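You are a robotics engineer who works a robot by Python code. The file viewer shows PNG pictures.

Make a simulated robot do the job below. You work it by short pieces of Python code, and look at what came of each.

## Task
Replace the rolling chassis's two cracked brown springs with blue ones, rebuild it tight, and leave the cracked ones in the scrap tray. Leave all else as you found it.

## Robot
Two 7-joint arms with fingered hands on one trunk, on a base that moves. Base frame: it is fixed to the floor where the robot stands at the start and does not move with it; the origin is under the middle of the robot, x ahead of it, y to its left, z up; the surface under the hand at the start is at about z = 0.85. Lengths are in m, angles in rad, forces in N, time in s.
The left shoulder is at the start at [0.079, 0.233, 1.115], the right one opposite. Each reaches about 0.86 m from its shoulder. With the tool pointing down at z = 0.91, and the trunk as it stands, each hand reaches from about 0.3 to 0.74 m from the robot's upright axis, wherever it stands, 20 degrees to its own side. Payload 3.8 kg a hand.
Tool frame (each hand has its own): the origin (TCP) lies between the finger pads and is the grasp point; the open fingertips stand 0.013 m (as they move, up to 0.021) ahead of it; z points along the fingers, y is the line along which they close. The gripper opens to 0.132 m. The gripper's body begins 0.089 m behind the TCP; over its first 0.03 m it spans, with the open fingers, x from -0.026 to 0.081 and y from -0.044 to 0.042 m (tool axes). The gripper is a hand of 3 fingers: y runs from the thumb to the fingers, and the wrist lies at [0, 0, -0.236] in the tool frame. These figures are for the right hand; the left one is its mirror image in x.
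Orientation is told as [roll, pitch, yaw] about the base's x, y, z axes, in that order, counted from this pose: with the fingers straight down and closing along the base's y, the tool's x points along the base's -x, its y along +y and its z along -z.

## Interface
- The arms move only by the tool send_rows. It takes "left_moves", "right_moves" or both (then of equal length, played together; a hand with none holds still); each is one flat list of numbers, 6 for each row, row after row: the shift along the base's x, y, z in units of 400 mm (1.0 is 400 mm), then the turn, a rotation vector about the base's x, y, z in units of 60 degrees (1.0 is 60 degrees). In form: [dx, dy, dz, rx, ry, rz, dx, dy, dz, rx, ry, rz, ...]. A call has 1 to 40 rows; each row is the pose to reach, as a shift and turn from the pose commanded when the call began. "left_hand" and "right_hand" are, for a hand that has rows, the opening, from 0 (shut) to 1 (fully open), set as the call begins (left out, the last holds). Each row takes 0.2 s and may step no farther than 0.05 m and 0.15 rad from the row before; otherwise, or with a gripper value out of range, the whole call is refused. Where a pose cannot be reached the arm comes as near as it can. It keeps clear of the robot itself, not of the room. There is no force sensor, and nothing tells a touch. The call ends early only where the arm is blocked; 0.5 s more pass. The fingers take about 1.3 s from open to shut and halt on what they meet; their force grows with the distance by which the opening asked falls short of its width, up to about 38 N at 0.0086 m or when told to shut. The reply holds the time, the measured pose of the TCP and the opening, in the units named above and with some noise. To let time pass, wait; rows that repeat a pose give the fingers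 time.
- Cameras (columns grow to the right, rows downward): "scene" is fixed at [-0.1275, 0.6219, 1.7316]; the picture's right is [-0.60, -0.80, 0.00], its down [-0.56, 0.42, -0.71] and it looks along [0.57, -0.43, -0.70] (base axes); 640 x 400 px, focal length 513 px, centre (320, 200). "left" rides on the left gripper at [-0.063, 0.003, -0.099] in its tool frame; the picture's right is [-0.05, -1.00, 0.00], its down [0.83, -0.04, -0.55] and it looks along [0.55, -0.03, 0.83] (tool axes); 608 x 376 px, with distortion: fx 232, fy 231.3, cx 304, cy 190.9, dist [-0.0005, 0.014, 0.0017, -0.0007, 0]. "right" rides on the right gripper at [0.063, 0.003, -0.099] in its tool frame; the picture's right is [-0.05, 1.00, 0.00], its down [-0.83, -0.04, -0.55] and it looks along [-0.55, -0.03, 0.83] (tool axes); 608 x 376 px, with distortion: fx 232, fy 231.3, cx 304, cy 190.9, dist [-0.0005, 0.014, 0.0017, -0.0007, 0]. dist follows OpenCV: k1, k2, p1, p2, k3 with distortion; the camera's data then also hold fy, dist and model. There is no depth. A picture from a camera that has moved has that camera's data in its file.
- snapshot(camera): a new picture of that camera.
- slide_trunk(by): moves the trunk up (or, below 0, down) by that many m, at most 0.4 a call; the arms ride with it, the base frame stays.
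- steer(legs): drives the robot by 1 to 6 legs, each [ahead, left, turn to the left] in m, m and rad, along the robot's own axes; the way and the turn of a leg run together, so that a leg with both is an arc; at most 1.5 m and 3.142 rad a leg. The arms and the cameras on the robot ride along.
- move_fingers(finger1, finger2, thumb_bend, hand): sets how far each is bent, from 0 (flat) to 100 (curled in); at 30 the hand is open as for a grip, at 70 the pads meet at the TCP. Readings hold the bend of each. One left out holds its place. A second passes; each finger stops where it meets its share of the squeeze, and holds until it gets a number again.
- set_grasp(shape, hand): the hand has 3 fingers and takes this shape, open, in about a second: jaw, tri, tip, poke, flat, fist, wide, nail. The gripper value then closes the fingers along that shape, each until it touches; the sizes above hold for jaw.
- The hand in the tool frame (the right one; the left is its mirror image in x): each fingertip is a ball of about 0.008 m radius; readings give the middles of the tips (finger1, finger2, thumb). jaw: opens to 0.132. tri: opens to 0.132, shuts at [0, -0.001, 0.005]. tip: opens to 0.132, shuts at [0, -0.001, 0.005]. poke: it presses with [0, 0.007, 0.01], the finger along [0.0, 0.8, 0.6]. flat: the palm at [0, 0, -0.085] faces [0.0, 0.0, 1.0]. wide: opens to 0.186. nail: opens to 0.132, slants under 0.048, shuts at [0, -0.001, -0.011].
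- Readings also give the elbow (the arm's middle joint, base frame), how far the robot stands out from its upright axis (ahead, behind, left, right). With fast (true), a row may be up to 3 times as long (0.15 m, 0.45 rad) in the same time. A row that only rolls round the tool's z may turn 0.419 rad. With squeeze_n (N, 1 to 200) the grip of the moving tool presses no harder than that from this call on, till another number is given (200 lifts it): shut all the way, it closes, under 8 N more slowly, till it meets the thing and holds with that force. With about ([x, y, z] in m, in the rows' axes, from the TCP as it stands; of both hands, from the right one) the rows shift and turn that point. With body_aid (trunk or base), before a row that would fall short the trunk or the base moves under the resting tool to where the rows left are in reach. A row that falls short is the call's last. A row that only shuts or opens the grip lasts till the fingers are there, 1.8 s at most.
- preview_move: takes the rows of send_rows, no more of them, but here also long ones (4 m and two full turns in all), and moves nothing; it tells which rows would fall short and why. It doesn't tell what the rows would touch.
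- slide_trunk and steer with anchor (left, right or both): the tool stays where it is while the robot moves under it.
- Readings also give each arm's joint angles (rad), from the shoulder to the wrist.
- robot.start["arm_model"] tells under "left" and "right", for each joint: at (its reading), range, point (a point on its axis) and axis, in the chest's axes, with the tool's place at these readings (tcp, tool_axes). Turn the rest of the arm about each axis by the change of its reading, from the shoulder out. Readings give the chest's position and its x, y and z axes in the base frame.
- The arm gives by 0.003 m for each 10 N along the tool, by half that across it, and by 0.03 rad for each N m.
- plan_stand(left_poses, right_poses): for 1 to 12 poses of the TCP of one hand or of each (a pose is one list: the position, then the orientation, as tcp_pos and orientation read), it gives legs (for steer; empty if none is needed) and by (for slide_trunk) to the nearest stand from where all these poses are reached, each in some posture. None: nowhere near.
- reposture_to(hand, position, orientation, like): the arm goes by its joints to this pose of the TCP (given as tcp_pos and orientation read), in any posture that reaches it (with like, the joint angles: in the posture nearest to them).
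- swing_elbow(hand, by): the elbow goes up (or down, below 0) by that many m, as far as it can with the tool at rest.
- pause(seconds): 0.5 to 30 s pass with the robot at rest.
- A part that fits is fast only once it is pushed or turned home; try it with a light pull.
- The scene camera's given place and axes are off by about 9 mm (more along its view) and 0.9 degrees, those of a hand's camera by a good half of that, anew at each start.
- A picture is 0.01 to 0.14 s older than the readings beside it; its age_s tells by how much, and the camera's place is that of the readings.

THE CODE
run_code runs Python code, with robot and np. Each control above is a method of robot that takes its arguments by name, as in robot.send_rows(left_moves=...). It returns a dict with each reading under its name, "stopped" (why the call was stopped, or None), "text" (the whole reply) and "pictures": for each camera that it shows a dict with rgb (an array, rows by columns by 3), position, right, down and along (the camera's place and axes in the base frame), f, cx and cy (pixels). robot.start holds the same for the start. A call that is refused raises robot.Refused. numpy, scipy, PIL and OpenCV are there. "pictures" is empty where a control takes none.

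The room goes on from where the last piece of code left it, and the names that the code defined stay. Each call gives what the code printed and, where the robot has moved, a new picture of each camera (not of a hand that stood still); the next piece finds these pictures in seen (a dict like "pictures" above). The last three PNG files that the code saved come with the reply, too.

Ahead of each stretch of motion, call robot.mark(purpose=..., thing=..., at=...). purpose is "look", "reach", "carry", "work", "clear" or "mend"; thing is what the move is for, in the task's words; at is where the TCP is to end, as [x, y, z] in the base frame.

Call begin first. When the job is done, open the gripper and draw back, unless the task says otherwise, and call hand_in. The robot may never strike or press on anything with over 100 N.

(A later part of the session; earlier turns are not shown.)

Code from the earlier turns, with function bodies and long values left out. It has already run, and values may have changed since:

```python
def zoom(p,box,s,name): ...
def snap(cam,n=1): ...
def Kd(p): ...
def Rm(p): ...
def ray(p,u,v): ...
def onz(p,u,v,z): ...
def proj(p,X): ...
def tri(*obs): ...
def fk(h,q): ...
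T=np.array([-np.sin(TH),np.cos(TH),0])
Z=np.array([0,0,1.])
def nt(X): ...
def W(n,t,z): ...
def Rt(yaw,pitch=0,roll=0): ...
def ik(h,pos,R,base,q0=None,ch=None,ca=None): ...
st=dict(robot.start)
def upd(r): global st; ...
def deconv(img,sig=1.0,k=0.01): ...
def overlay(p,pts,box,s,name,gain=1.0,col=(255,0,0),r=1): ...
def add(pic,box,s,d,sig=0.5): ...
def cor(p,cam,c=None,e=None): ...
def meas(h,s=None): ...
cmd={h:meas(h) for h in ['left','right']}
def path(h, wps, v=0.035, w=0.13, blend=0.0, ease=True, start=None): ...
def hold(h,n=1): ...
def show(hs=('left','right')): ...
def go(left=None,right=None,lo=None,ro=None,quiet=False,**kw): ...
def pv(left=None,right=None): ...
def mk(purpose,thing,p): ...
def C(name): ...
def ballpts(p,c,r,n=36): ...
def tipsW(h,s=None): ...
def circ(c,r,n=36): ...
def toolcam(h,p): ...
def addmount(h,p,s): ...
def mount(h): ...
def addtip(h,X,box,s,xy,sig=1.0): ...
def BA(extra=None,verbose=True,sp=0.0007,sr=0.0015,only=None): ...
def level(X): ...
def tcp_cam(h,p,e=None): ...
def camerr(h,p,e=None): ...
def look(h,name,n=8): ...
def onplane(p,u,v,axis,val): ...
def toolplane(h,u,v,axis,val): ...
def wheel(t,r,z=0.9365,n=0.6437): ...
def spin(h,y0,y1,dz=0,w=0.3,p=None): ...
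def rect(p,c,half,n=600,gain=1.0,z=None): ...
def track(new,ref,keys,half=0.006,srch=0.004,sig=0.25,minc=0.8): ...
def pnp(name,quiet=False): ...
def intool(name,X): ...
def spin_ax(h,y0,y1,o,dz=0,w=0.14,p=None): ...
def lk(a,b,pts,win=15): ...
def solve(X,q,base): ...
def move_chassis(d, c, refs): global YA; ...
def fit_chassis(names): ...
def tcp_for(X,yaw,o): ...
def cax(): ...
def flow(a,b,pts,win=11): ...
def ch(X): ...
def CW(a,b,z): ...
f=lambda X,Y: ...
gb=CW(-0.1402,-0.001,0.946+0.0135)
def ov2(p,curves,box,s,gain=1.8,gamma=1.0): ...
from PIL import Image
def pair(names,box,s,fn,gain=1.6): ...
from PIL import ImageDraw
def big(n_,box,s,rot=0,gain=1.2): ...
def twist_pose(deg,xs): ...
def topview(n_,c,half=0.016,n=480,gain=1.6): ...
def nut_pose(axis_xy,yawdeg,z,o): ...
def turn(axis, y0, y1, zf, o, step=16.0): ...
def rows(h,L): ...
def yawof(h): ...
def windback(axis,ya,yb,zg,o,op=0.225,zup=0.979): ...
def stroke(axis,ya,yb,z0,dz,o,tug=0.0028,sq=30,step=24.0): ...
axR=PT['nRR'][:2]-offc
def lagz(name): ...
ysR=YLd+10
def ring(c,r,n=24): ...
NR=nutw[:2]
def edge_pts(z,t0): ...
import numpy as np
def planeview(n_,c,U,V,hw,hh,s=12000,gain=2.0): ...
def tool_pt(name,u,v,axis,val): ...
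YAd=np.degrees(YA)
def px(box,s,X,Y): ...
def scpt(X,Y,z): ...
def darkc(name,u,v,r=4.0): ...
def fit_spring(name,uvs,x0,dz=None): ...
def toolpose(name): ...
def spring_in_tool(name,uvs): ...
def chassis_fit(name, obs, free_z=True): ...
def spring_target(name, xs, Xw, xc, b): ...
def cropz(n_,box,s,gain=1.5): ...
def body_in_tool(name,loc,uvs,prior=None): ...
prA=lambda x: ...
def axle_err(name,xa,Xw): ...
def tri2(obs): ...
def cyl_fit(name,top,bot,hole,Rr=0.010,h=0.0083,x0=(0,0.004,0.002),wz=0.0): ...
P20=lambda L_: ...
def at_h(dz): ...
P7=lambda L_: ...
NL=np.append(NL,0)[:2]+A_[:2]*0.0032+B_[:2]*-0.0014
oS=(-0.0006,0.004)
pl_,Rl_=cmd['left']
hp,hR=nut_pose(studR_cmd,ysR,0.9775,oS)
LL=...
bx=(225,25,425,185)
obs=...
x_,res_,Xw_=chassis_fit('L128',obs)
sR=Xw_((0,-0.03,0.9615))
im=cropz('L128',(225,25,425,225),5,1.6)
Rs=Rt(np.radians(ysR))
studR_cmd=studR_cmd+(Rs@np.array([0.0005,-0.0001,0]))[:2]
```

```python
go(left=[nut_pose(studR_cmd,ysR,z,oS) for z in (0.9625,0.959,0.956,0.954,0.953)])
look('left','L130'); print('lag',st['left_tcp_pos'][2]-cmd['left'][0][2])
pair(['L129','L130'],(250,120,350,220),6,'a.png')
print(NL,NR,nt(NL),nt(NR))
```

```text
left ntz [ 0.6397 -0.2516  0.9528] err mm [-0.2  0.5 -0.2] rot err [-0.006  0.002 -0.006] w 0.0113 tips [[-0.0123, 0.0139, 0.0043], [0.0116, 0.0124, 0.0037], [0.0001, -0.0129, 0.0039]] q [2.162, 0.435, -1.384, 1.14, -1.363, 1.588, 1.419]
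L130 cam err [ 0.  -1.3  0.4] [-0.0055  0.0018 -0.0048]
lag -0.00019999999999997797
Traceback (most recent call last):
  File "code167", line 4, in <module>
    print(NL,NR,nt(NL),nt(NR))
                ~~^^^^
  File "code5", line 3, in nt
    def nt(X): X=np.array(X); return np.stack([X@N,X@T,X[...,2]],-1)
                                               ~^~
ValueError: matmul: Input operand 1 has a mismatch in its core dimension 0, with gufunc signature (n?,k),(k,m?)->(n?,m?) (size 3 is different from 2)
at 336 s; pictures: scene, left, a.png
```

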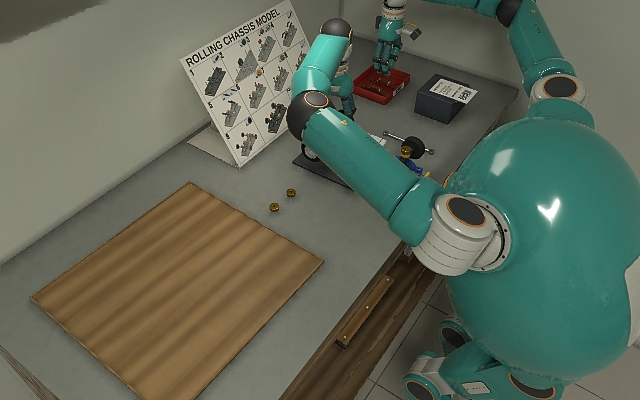

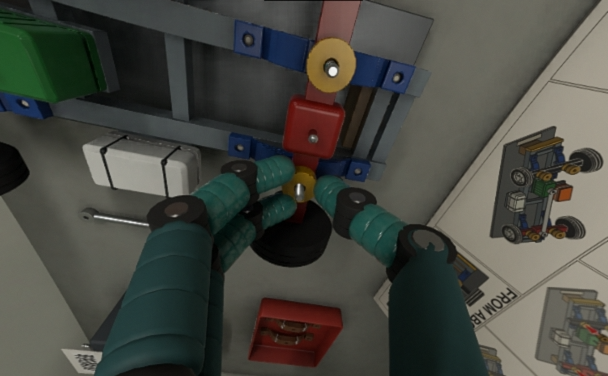

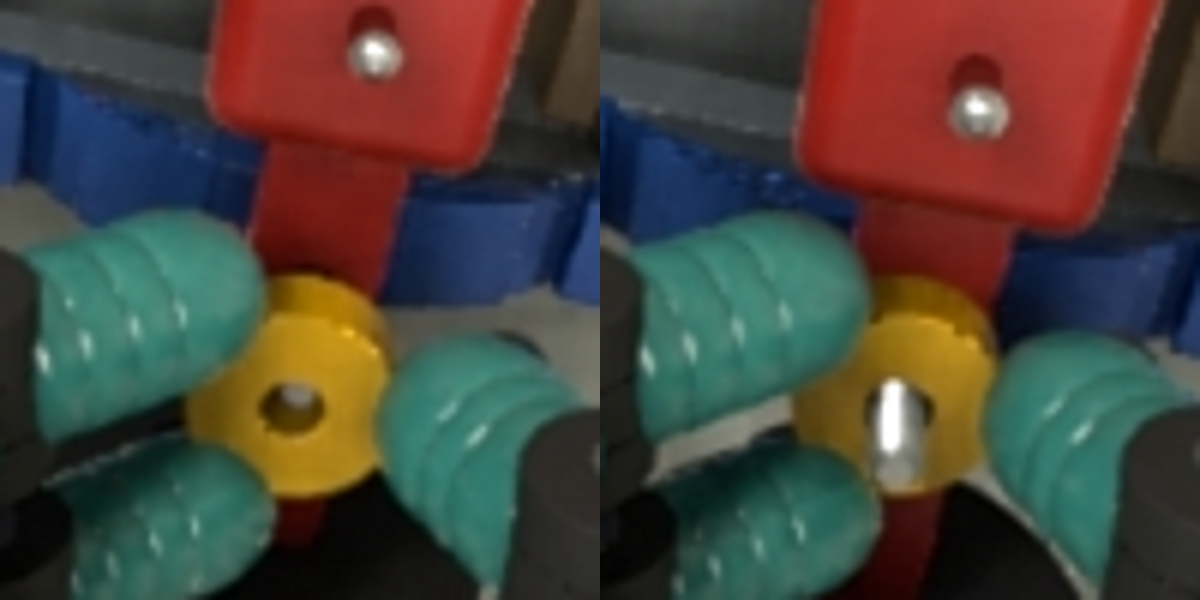

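```python
print(NL,NR); print('hold in chassis',ch(np.array([0.5407,-0.0725,0.95])), 'gb',gb)
yN=208.0; oN=(0.0005,0.003)
p0=cmd['left'][0]
hov=nut_pose(NR,yN,0.895,oN)
L=path('left',[(p0+[0,0,0.012],None,0.012),(p0+[0,0,0.045],None,0.03),(np.r_[hov[0][:2]*0.75+p0[:2]*0.25,0.99],Rt(np.radians(yN-15)),0.045),(hov[0],hov[1],0.04)],w=0.14,blend=0.6)
print(len(L)); print(pv(L,None))
for P_,R_ in L: print(np.round(nt(P_),3),end=' ')
```

```text
[0.6233 0.127 ] [0.604  0.1862]
hold in chassis [-0.1402 -0.001   0.95  ] gb [ 0.5407 -0.0725  0.9595]
16
16 every row is in reach
left fingertips at the last pose, as now bent (base frame): [[0.599, 0.171, 0.891], [0.619, 0.183, 0.891], [0.597, 0.2, 0.891]]
None
[ 0.64  -0.252  0.958] [ 0.64  -0.252  0.974] [ 0.64  -0.246  0.992] [ 0.639 -0.229  0.997] [ 0.638 -0.209  0.996] [ 0.638 -0.189  0.995] [ 0.637 -0.168  0.995] [ 0.636 -0.148  0.994] [ 0.636 -0.128  0.993] [ 0.635 -0.107  0.992] [ 0.634 -0.087  0.991] [ 0.633 -0.066  0.987] [ 0.633 -0.045  0.967] [ 0.632 -0.023  0.936] [ 0.631 -0.004  0.908] [0.631 0.004 0.895]
at 336 s; pictures: scene
```

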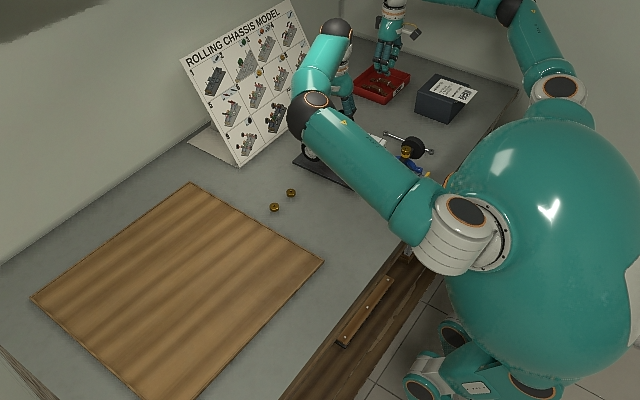

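```python
mk('clear','right spacer',p0+[0,0,0.045])
go(left=hold('left',2),lo=0.225,quiet=True)
mk('reach','right nut',hov[0])
RYA=Rt(np.radians(YAd))
Rr=hold('right',3)+path('right',[(np.r_[gb[:2]*0.9+cmd['right'][0][:2]*0.1,1.0],RYA,0.04),(np.r_[gb[:2],0.972],RYA,0.015)],blend=0.6)
print(len(Rr))
go(left=L,right=Rr,ro=0.035)
look('left','L131'); look('right','R105')
c=np.r_[NR,0.8642]; uv=np.array(proj(C('L131'),c)).ravel(); print(uv)
bx=(int(uv[0])-50,int(uv[1])-50,int(uv[0])+50,int(uv[1])+50); print(bx); cropz('L131',bx,9,1.6).save('a.png')
```

```text
15
left ntz [0.6302 0.0038 0.8947] err mm [-0.9 -0.5 -0.3] rot err [-0.001  0.005  0.002] w 0.0298 tips [[-0.0122, 0.0233, 0.0057], [0.0123, 0.0236, 0.0051], [-0.0003, -0.0244, 0.0041]] q [2.042, 1.164, -1.578, 1.768, -1.361, 1.377, 2.824]
right ntz [ 0.4941 -0.2285  0.9732] err mm [-1.8 -1.2  1.2] rot err [ 0.005  0.001 -0.   ] w 0.0038 tips [[0.012, 0.01, 0.0046], [-0.0127, 0.0105, 0.0049], [0.0002, -0.011, 0.0047]] q [2.082, 0.932, -1.23, 2.058, 1.847, -1.602, -0.049]
L131 cam err [ 0.2 -0.4  0.6] [-0.0035  0.0049  0.0058]
R105 cam err [-0.6 -1.4  1.9] [0.0037 0.002  0.001 ]
[301.7192 165.5583]
(251, 115, 351, 215)
at 341 s; pictures: scene, right, left, a.png
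```

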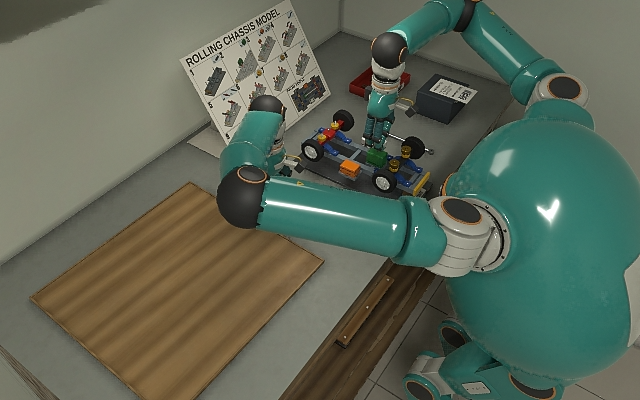

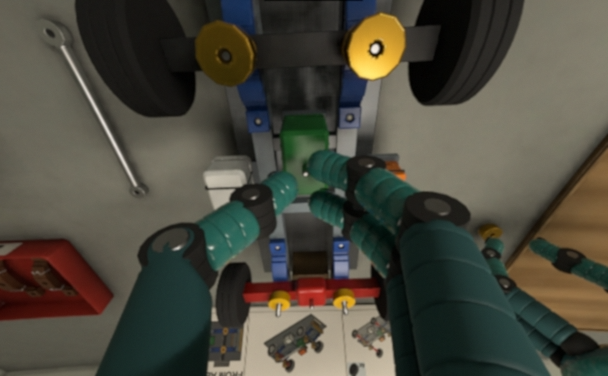

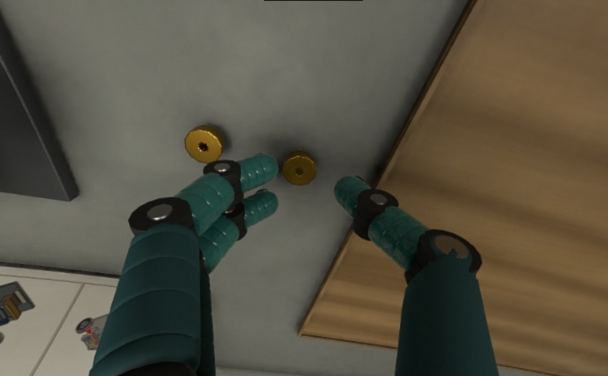

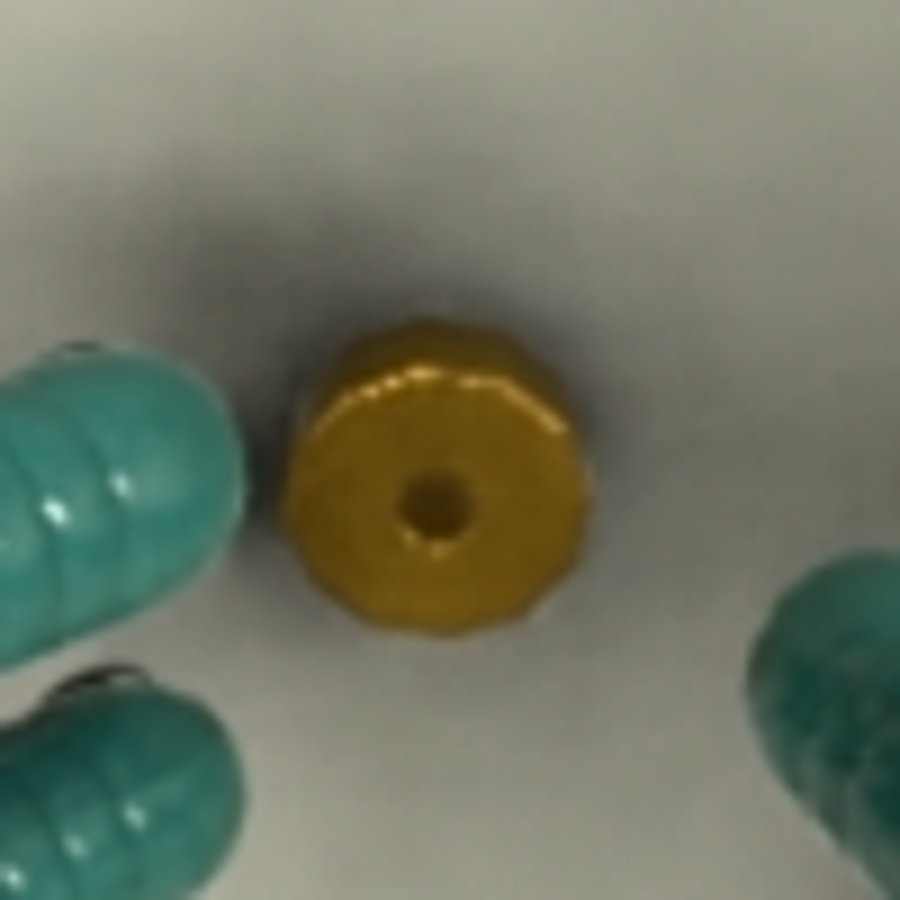

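```python
uv=px(bx,9,437,505); pL=C('L131')
for z in (0.863,0.8642,0.8655):
    X=onz(pL,uv[0],uv[1],z); e1=onz(pL,*px(bx,9,282,505),z); e2=onz(pL,*px(bx,9,594,505),z)
    print(z,X,np.round(intool('L131',X),4),'dia',np.linalg.norm(e1-e2))
bx2=(160,100,250,190); cropz('L131',bx2,9,1.4).save('a.png')
```

```text
0.863 [0.6088 0.1869 0.863 ] [0.0051 0.0041 0.0326] dia 0.023246518292391542
0.8642 [0.6082 0.1866 0.8642] [0.0044 0.0041 0.0314] dia 0.023042389258096006
0.8655 [0.6076 0.1863 0.8655] [0.0037 0.0041 0.0301] dia 0.022821249470942412
at 341 s; pictures: a.png
```

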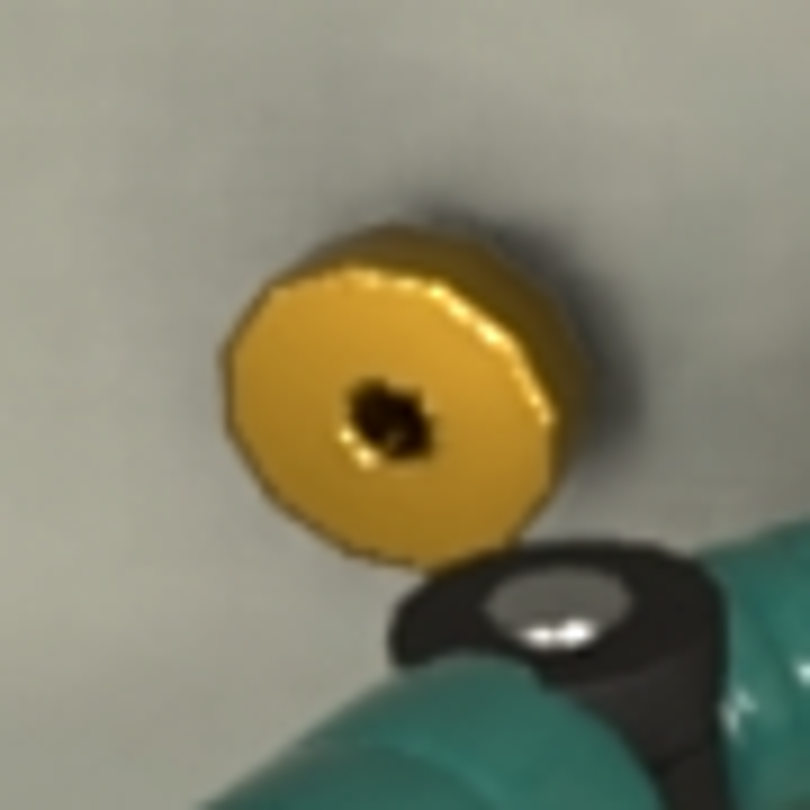

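```python
XL2=onz(pL,*px(bx2,9,385,420),0.8655); print('other nut',XL2,nt(XL2))
pin=CW(-0.14,0,0.9545); print(intool('R105',pin), proj(C('R105'),pin))
cropz('R105',(255,110,375,230),7,1.6).save('a.png')
```

```text
other nut [0.6238 0.1264 0.8655] [ 0.6335 -0.0615  0.8655]
[-0.0009  0.0023  0.0194] [[308.0312 172.9006]]
at 341 s; pictures: a.png
```

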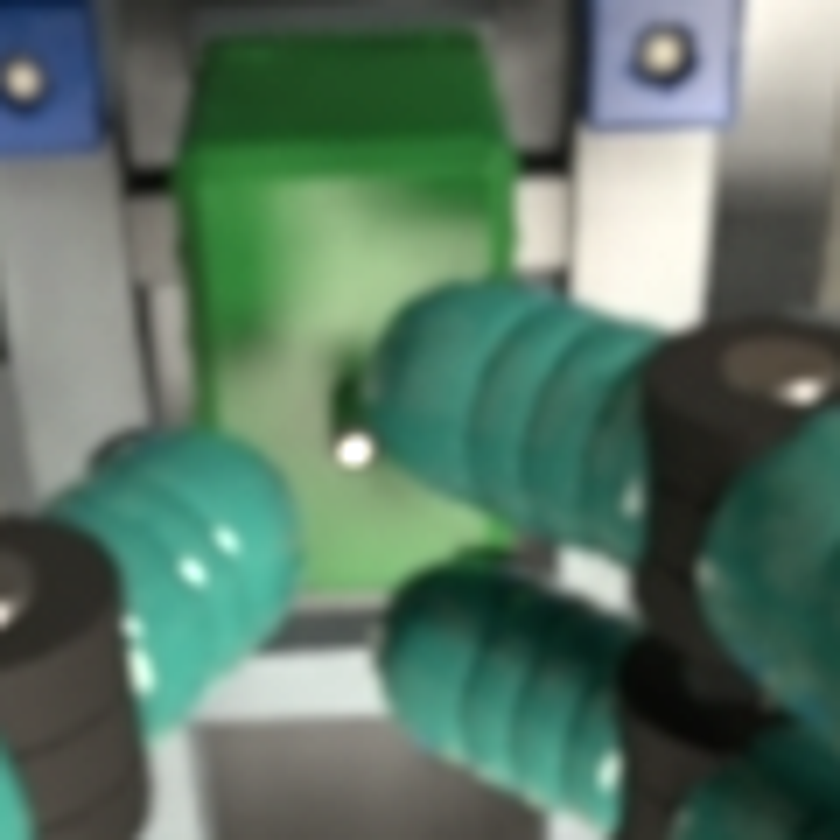

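```python
A_,B_=cax()
gb2=gb-0.0015*B_
RN=Rt(np.radians(yN)); NRc=NR+(RN@np.array([0.0037-0.0005,0.0041-0.003,0]))[:2]+(RN@np.array([0.0005,0,0]))[:2]
# pose so that the nut sits at tool (0,0.003)
pg=cmd['left'][0]+RN@np.array([0.0037,0.0011,0]); pg[2]=0.8665
mk('reach','right nut',pg)
L=[(np.r_[pg[:2],z],RN) for z in (0.889,0.880,0.873,0.869,0.8665)]
Rr=[(np.r_[gb2[:2],z],RYA) for z in (0.966,0.960,0.955,0.950,0.9475)]
go(left=L,right=Rr)
look('left','L132')
bx=(250,130,350,230); cropz('L132',bx,9,1.8).save('a.png')
```

```text
left ntz [0.6359 0.0038 0.8675] err mm [ 1.  -0.2  1. ] rot err [-0.001  0.005 -0.   ] w 0.0298 tips [[-0.0122, 0.0233, 0.0057], [0.0123, 0.0236, 0.0051], [-0.0003, -0.0244, 0.0041]] q [2.007, 1.14, -1.588, 1.749, -1.398, 1.342, 2.822]
right ntz [ 0.4964 -0.2273  0.957 ] err mm [0.5 1.6 9.5] rot err [ 0.011 -0.003  0.001] w 0.0047 tips [[0.0124, 0.0081, 0.0038], [-0.0123, 0.0087, 0.0037], [-0.0004, -0.0122, 0.0037]] q [2.086, 0.941, -1.265, 2.073, 1.826, -1.56, -0.045]
L132 cam err [1.2 0.1 0.1] [-0.0013  0.0045  0.0037]
at 344 s; pictures: scene, right, left, a.png
```

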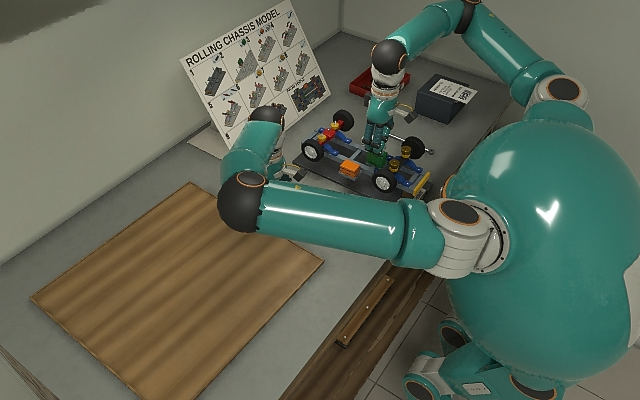

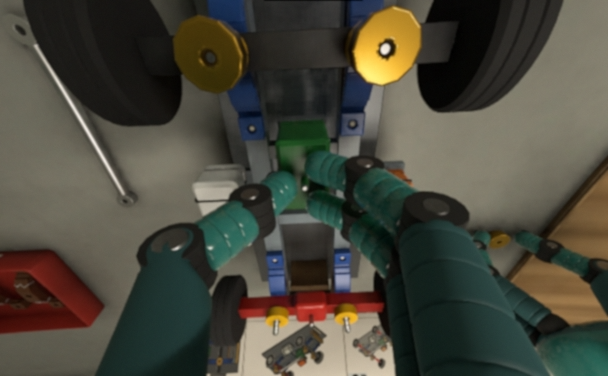

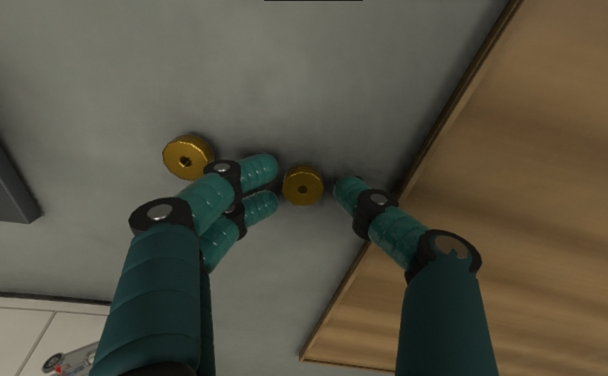

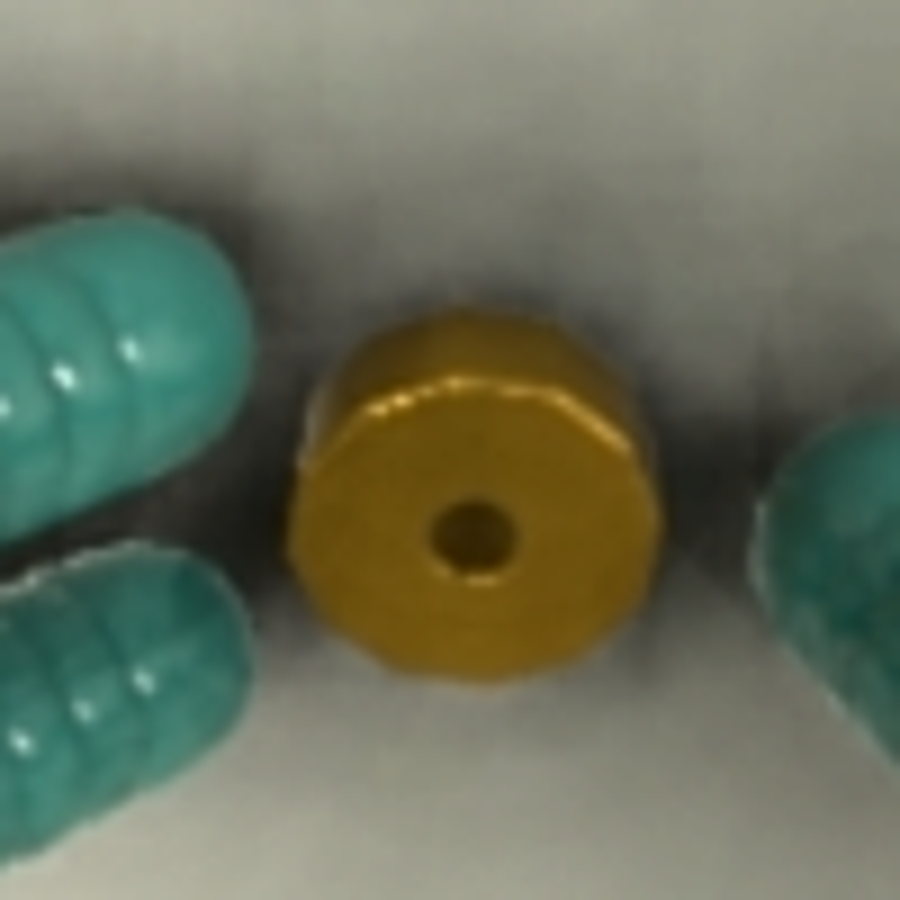

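```python
pL2=C('L132'); uv=px(bx,9,474,537)
for z in (0.863,0.8642,0.8655):
    X=onz(pL2,uv[0],uv[1],z); e1=onz(pL2,*px(bx,9,288,545),z); e2=onz(pL2,*px(bx,9,662,525),z)
    print(z,X,np.round(intool('L132',X),4),'dia',np.linalg.norm(e1-e2))
```

```text
0.863 [0.6085 0.1885 0.863 ] [0.0006 0.0018 0.0035] dia 0.02315408643069298
0.8642 [0.6078 0.1881 0.8642] [-0.0002  0.0018  0.0024] dia 0.022895742437536133
0.8655 [0.607  0.1877 0.8655] [-0.0011  0.0019  0.0011] dia 0.02261586977828288
at 344 s; pictures: none, as the robot has not moved
```

```python
go(left=hold('left',3),lo=0.02,squeeze_n=14)
oN=(0.0,0.003)
hv=nut_pose(studR_cmd,yN,0.980,oN); p0=cmd['left'][0]
mk('carry','right nut',hv[0])
L=path('left',[(p0+[0,0,0.012],None,0.008),(np.r_[p0[:2]*0.75+hv[0][:2]*0.25,0.995],None,0.04),(np.r_[hv[0][:2],0.997],None,0.04),(hv[0],None,0.01)],blend=0.6)
print(len(L)); 
for P_,R_ in L: print(np.round(nt(P_),3),end=' ')
pv(L,None)
```

```text
left ntz [0.636  0.0034 0.8677] err mm [ 1.1 -0.5  1.2] rot err [-0.001  0.005 -0.   ] w 0.0142 tips [[-0.0123, 0.015, 0.0052], [0.0118, 0.0135, 0.0049], [-0.0003, -0.0154, 0.0045]] q [2.007, 1.14, -1.587, 1.747, -1.398, 1.342, 2.822]
13
[0.635 0.004 0.87 ] [0.635 0.001 0.88 ] [ 0.635 -0.01   0.904] [ 0.635 -0.028  0.938] [ 0.635 -0.048  0.971] [ 0.635 -0.075  0.991] [ 0.635 -0.112  0.995] [ 0.635 -0.151  0.996] [ 0.635 -0.19   0.996] [ 0.635 -0.226  0.996] [ 0.635 -0.246  0.992] [ 0.635 -0.249  0.984] [ 0.635 -0.249  0.98 ] 13 every row is in reach
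left fingertips at the last pose, as now bent (base frame): [[0.677, -0.071, 0.975], [0.698, -0.06, 0.975], [0.674, -0.04, 0.976]]
at 345 s; pictures: scene, left
```

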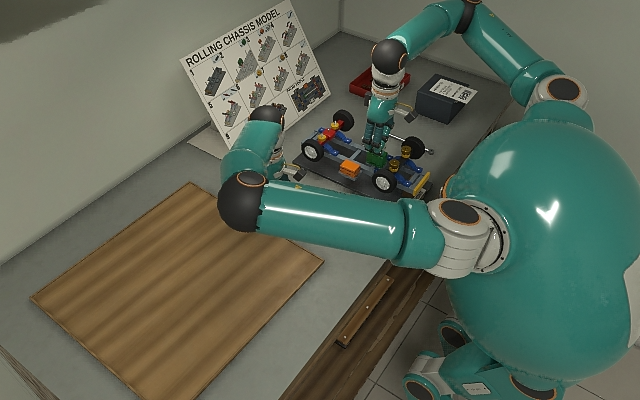

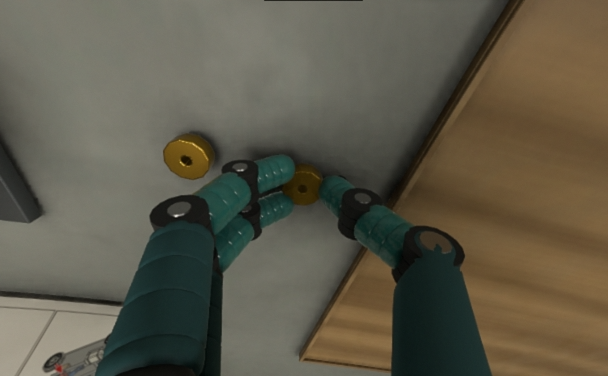

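```python
look('left','L133')
go(left=L)
look('left','L134')
bx=(215,60,415,260); cropz('L134',bx,5,1.7).save('a.png')
pair(['L133','L134'],(260,145,345,230),7,'b.png',1.8)
```

```text
L133 cam err [ 1.3 -0.3  0.3] [-0.0009  0.0045  0.0035]
left ntz [ 0.6351 -0.2512  0.9812] err mm [-0.1 -1.8  1.2] rot err [-0.003 -0.001  0.002] w 0.0142 tips [[-0.0123, 0.015, 0.0052], [0.0118, 0.0135, 0.0049], [-0.0003, -0.0154, 0.0045]] q [2.292, 0.468, -1.492, 1.148, -1.218, 1.559, 2.967]
L134 cam err [ 1.  -2.3 -0.8] [-0.0055 -0.0012  0.004 ]
at 349 s; pictures: scene, left, a.png, b.png
```

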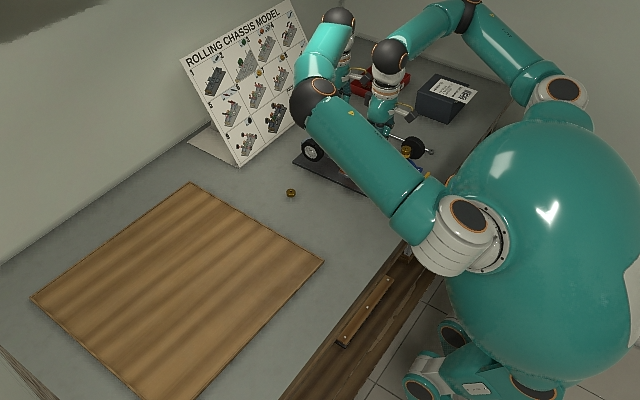

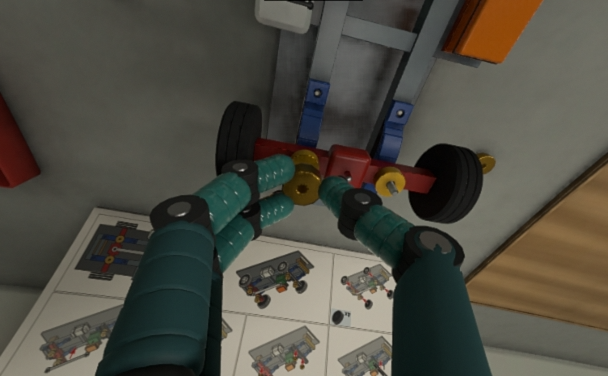

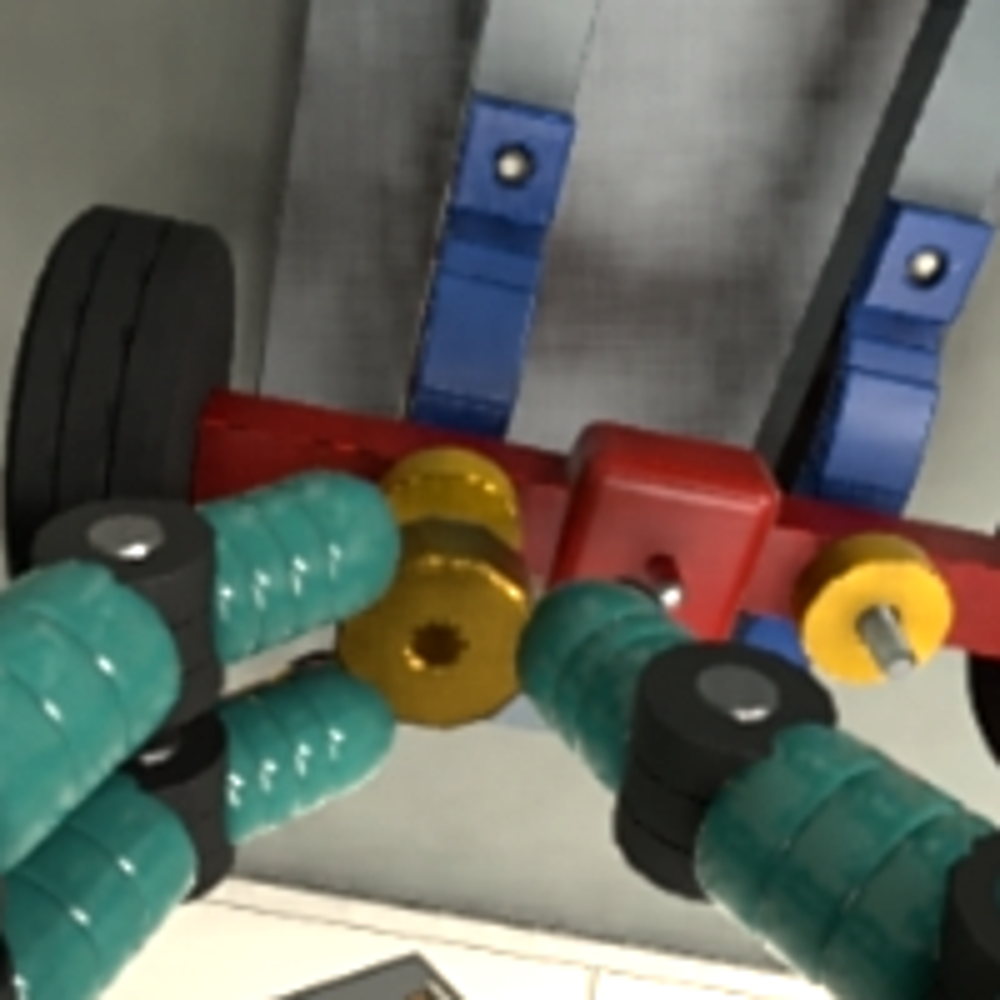

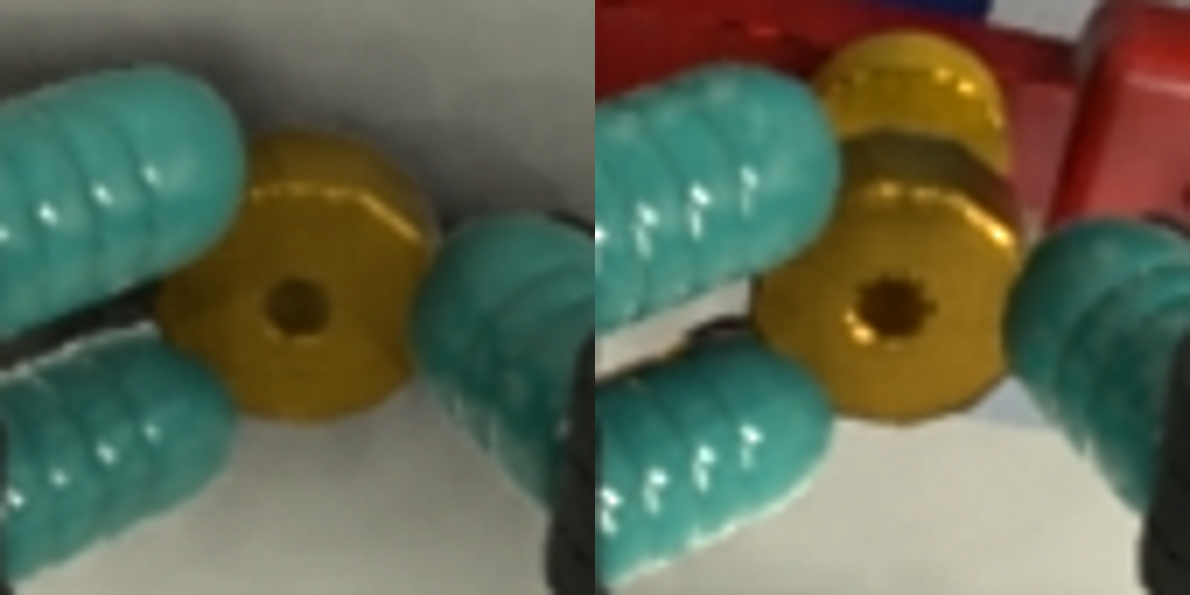

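```python
obs=[((-0.04,-0.03,0.9183),px(bx,5,512,164)),((-0.04,0.03,0.9183),px(bx,5,925,264)),((0,0.03,0.9615),px(bx,5,899,665)),((0,0.03,0.950),px(bx,5,877,620)),((0,0,0.9545),px(bx,5,668,594))]
x_,res_,Xw_=chassis_fit('L134',obs); print(np.round(x_,4),res_)
sR=Xw_((0,-0.03,0.9615)); print('stud tip in tool',np.round(intool('L134',sR),4), sR)
uvn=px((260,145),7,890-595,306)
for z in (0.001,0.002,0.003): print('nut in tool',toolplane('left',uvn[0],uvn[1],2,z))
# overlay spacer rim and bottom
im=cropz('L134',(270,135,340,215),12,1.8); d=ImageDraw.Draw(im)
for z,r_ in ((0.950,0.0098),(0.9415,0.0098)):
    for th in np.linspace(0,2*np.pi,40):
        u,v=np.array(proj(C('L134'),Xw_((r_*np.cos(th),-0.03+r_*np.sin(th),z)))).ravel(); X=(u+0.5-270)*12; Y=(v+0.5-135)*12; d.ellipse([X-2,Y-2,X+2,Y+2],fill=(255,0,255))
im.save('a.png')
```

```text
[ 0.0003 -0.0014 -0.0017 -0.0055] [-0.16  0.15  0.41 -0.1   0.23  0.29 -0.6  -0.27  0.12 -0.07]
stud tip in tool [0.0006 0.0015 0.0194] [ 0.6833 -0.0559  0.9598]
nut in tool [-0.0017  0.0022  0.001 ]
nut in tool [-0.0011  0.0022  0.002 ]
nut in tool [-0.0004  0.0021  0.003 ]
at 349 s; pictures: a.png
```

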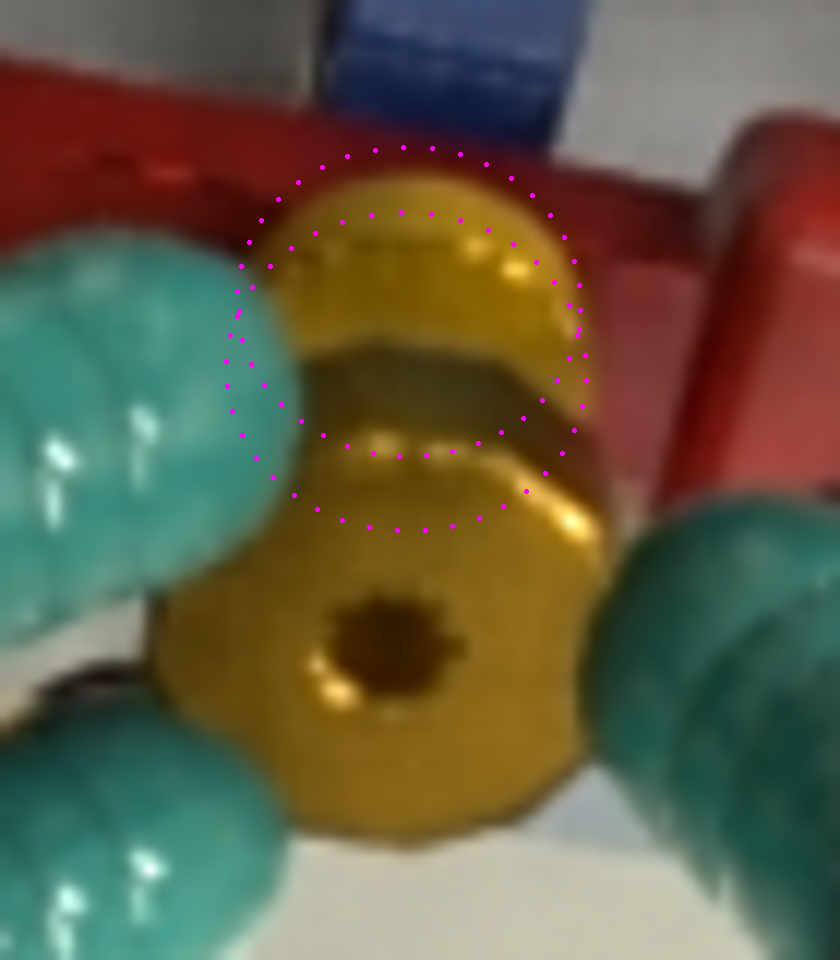

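```python
pn=cmd['left'][0]+RN@np.array([0.0016,-0.0007,0])
oN=(-0.001,0.0022)
axRn=(pn+RN@np.array([oN[0],oN[1],0]))[:2]; print(axRn,axR,studR_cmd)
mk('carry','right nut',np.r_[pn[:2],0.968])
go(left=[(np.r_[pn[:2],z],RN) for z in (0.9785,0.9765,0.9745,0.9725,0.9705)])
look('left','L135')
pair(['L134','L135'],(260,130,360,230),6,'b.png',1.8)
```

```text
[ 0.6816 -0.0538] [ 0.6823 -0.0545] [ 0.6818 -0.0554]
left ntz [ 0.6361 -0.25    0.9723] err mm [-0.6 -1.6  1.8] rot err [-0.004 -0.001  0.002] w 0.0142 tips [[-0.0123, 0.015, 0.0052], [0.0118, 0.0135, 0.0049], [-0.0003, -0.0154, 0.0045]] q [2.278, 0.469, -1.499, 1.159, -1.227, 1.543, 2.969]
L135 cam err [-0.3 -1.4 -0.9] [-0.0062 -0.0008  0.0028]
at 350 s; pictures: scene, left, b.png
```

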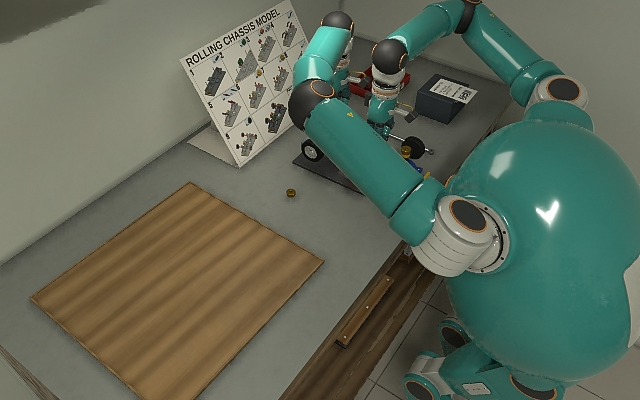

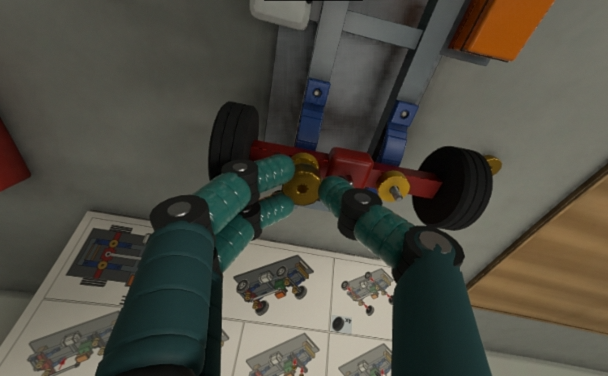

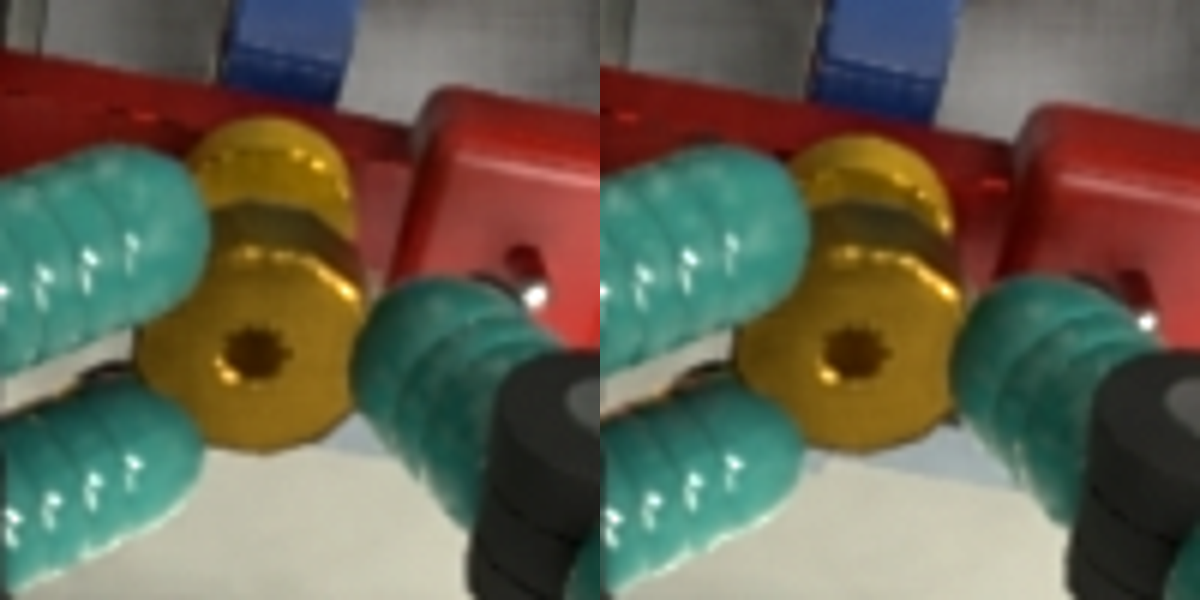

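```python
go(left=[(np.r_[pn[:2],z],RN) for z in (0.9685,0.9665)])
look('left','L136')
pair(['L135','L136'],(260,130,360,230),6,'b.png',1.8)
```

```text
left ntz [ 0.6365 -0.2501  0.9678] err mm [-0.2 -1.7  1.3] rot err [-0.007 -0.003  0.002] w 0.014 tips [[-0.0128, 0.0154, 0.0052], [0.0118, 0.0135, 0.0049], [-0.0003, -0.0154, 0.0045]] q [2.272, 0.471, -1.501, 1.162, -1.23, 1.536, 2.971]
L136 cam err [ 0.9 -1.9  1.4] [-0.0078 -0.0022  0.0041]
at 351 s; pictures: scene, left, b.png
```

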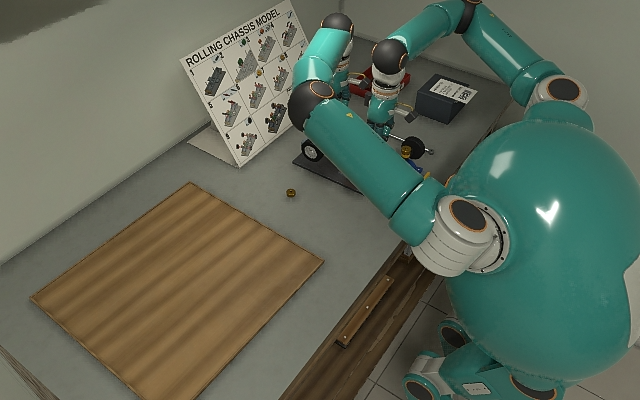

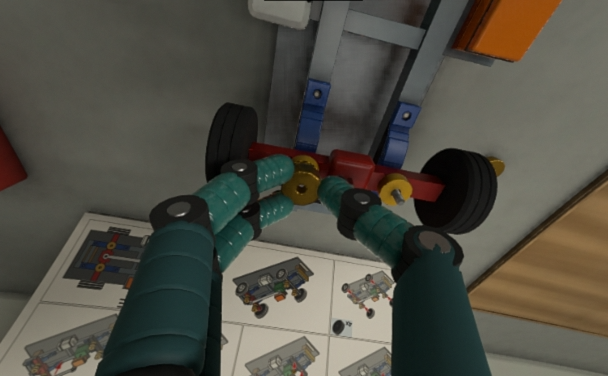

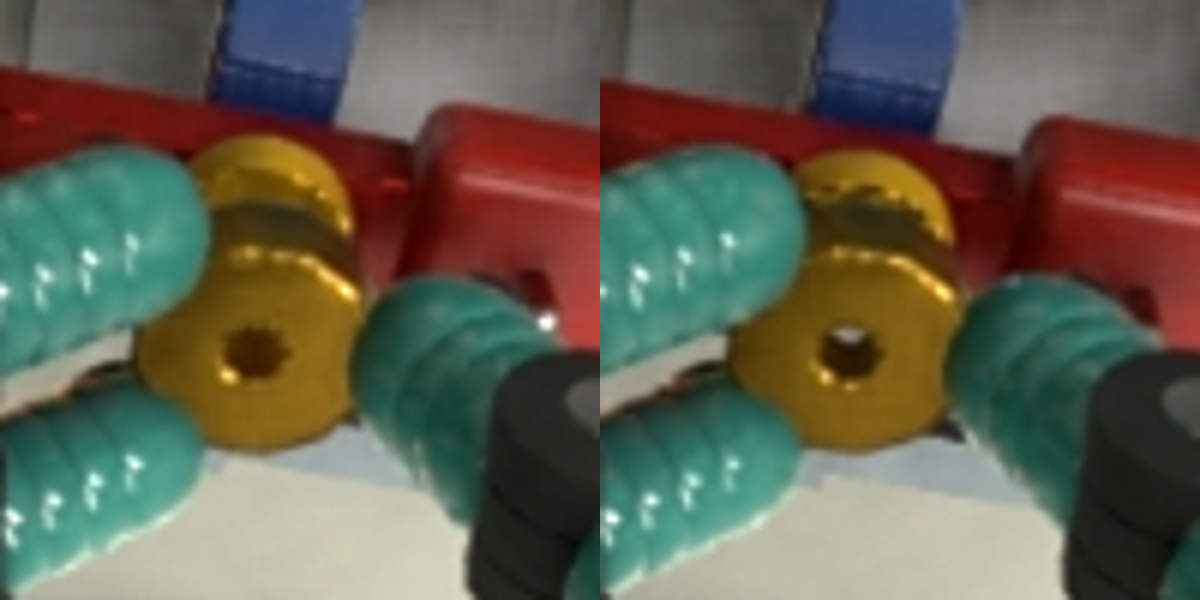

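```python
oT=(-0.0003,0.0025)
mk('work','right nut',nut_pose(axR,-125,0.9657,oT)[0])
Lq=turn(axR,yN,-125,lambda u:0.9665-0.0009*u,oT,step=20.0)
go(left=Lq,fast=True,squeeze_n=22)
look('left','L137')
go(left=[nut_pose(axR,-125,0.9705,oT)])
look('left','L138')
pair(['L137','L138'],(250,130,350,230),6,'b.png',1.8)
```

```text
left ntz [ 0.6354 -0.2495  0.9664] err mm [ 0.2 -0.   0.8] rot err [-0.005  0.002 -0.003] w 0.0142 tips [[-0.0122, 0.014, 0.0052], [0.0117, 0.0127, 0.0034], [-0.0003, -0.0154, 0.0045]] q [2.103, 0.428, -1.218, 1.154, -1.482, 1.703, -2.813]
L137 cam err [ 2.   0.2 -0.1] [-0.0046 -0.0002 -0.0043]
left ntz [ 0.6355 -0.249   0.9683] err mm [ 0.3  0.5 -2.2] rot err [-0.004  0.003 -0.001] w 0.0139 tips [[-0.0119, 0.0153, 0.0054], [0.0117, 0.0127, 0.0034], [-0.0002, -0.0144, 0.004]] q [2.107, 0.429, -1.216, 1.155, -1.48, 1.709, -2.81]
L138 cam err [ 2. -1. -3.] [-0.0038 -0.0002 -0.0006]
at 356 s; pictures: scene, left, b.png
```

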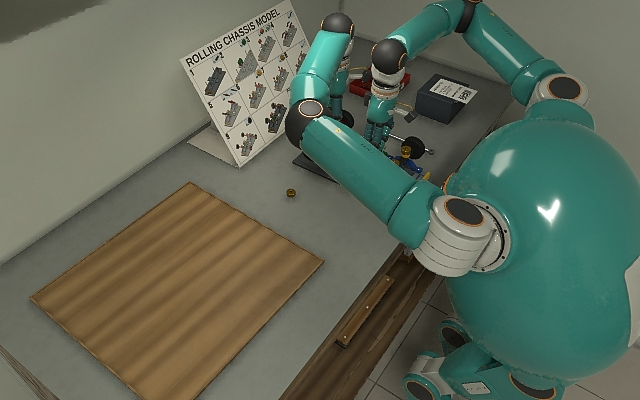

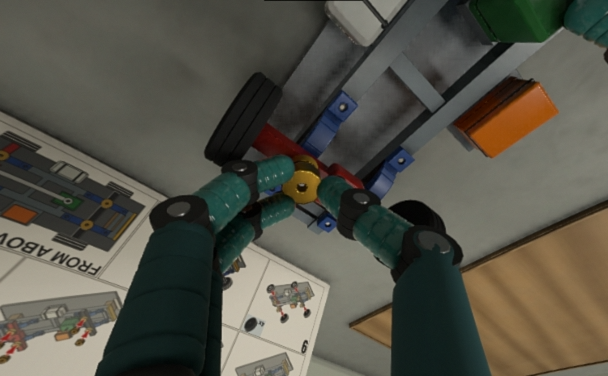

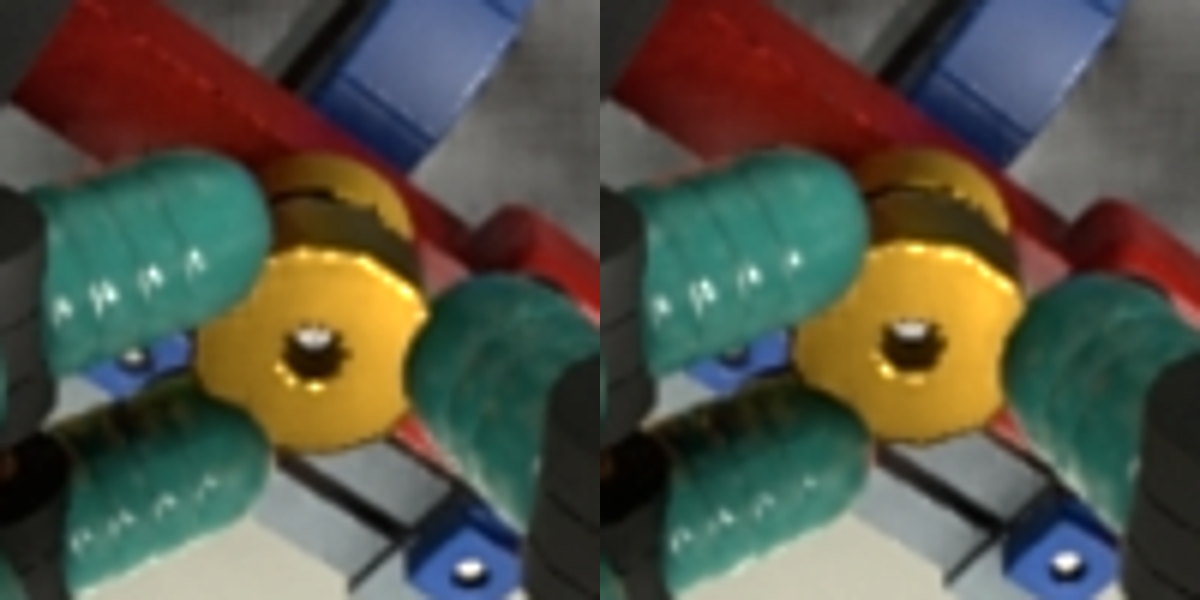

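```python
oT=(0.0,0.0025)
mk('work','right nut',nut_pose(axR,-125,0.9648,oT)[0])
windback(axR,-125,211,0.9662,oT,op=0.2,zup=0.9785)
stroke(axR,211,-125,0.9662,-0.0009,oT,tug=0,sq=26)
look('left','L139')
windback(axR,-125,211,0.9654,oT,op=0.2,zup=0.978)
stroke(axR,211,-125,0.9654,-0.0008,oT,tug=0,sq=26)
look('left','L140')
pair(['L137','L139','L140'],(260,140,340,230),5,'b.png',1.8)
```

```text
left ntz [ 0.6367 -0.251   0.9651] err mm [ 0.8 -1.8 -1.1] rot err [0.003 0.001 0.001] w 0.0268 tips [[-0.0119, 0.0208, 0.0056], [0.0114, 0.0205, 0.0051], [-0.0006, -0.0221, 0.0042]] q [2.278, 0.463, -1.543, 1.159, -1.204, 1.51, 3.016]
left ntz [ 0.6372 -0.249   0.9646] err mm [ 2.3  0.6 -0.7] rot err [-0.001 -0.006 -0.002] w 0.0153 tips [[-0.0119, 0.0141, 0.0051], [0.0122, 0.0136, 0.0033], [0.0004, -0.0151, 0.0032]] q [2.101, 0.431, -1.223, 1.168, -1.485, 1.698, -2.805]
L139 cam err [ 1.3 -0.6 -1.2] [-0.0026 -0.0059 -0.0034]
left ntz [ 0.6368 -0.2496  0.9655] err mm [ 0.8 -0.4  0.1] rot err [ 0.002 -0.     0.004] w 0.0252 tips [[-0.0121, 0.0208, 0.0051], [0.0122, 0.0214, 0.0064], [0.0004, -0.022, 0.0032]] q [2.311, 0.466, -1.576, 1.159, -1.171, 1.497, 3.007]
left ntz [ 0.6367 -0.25    0.9637] err mm [ 1.8 -0.3 -0.9] rot err [-0.006  0.001 -0.004] w 0.0131 tips [[-0.0119, 0.0145, 0.0058], [0.0117, 0.0131, 0.0054], [0.0, -0.0138, 0.0031]] q [2.115, 0.438, -1.234, 1.168, -1.468, 1.693, -2.803]
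L140 cam err [ 2.9 -1.4 -0.3] [-0.0058  0.0001  0.0007]
at 374 s; pictures: scene, right, left, b.png
```

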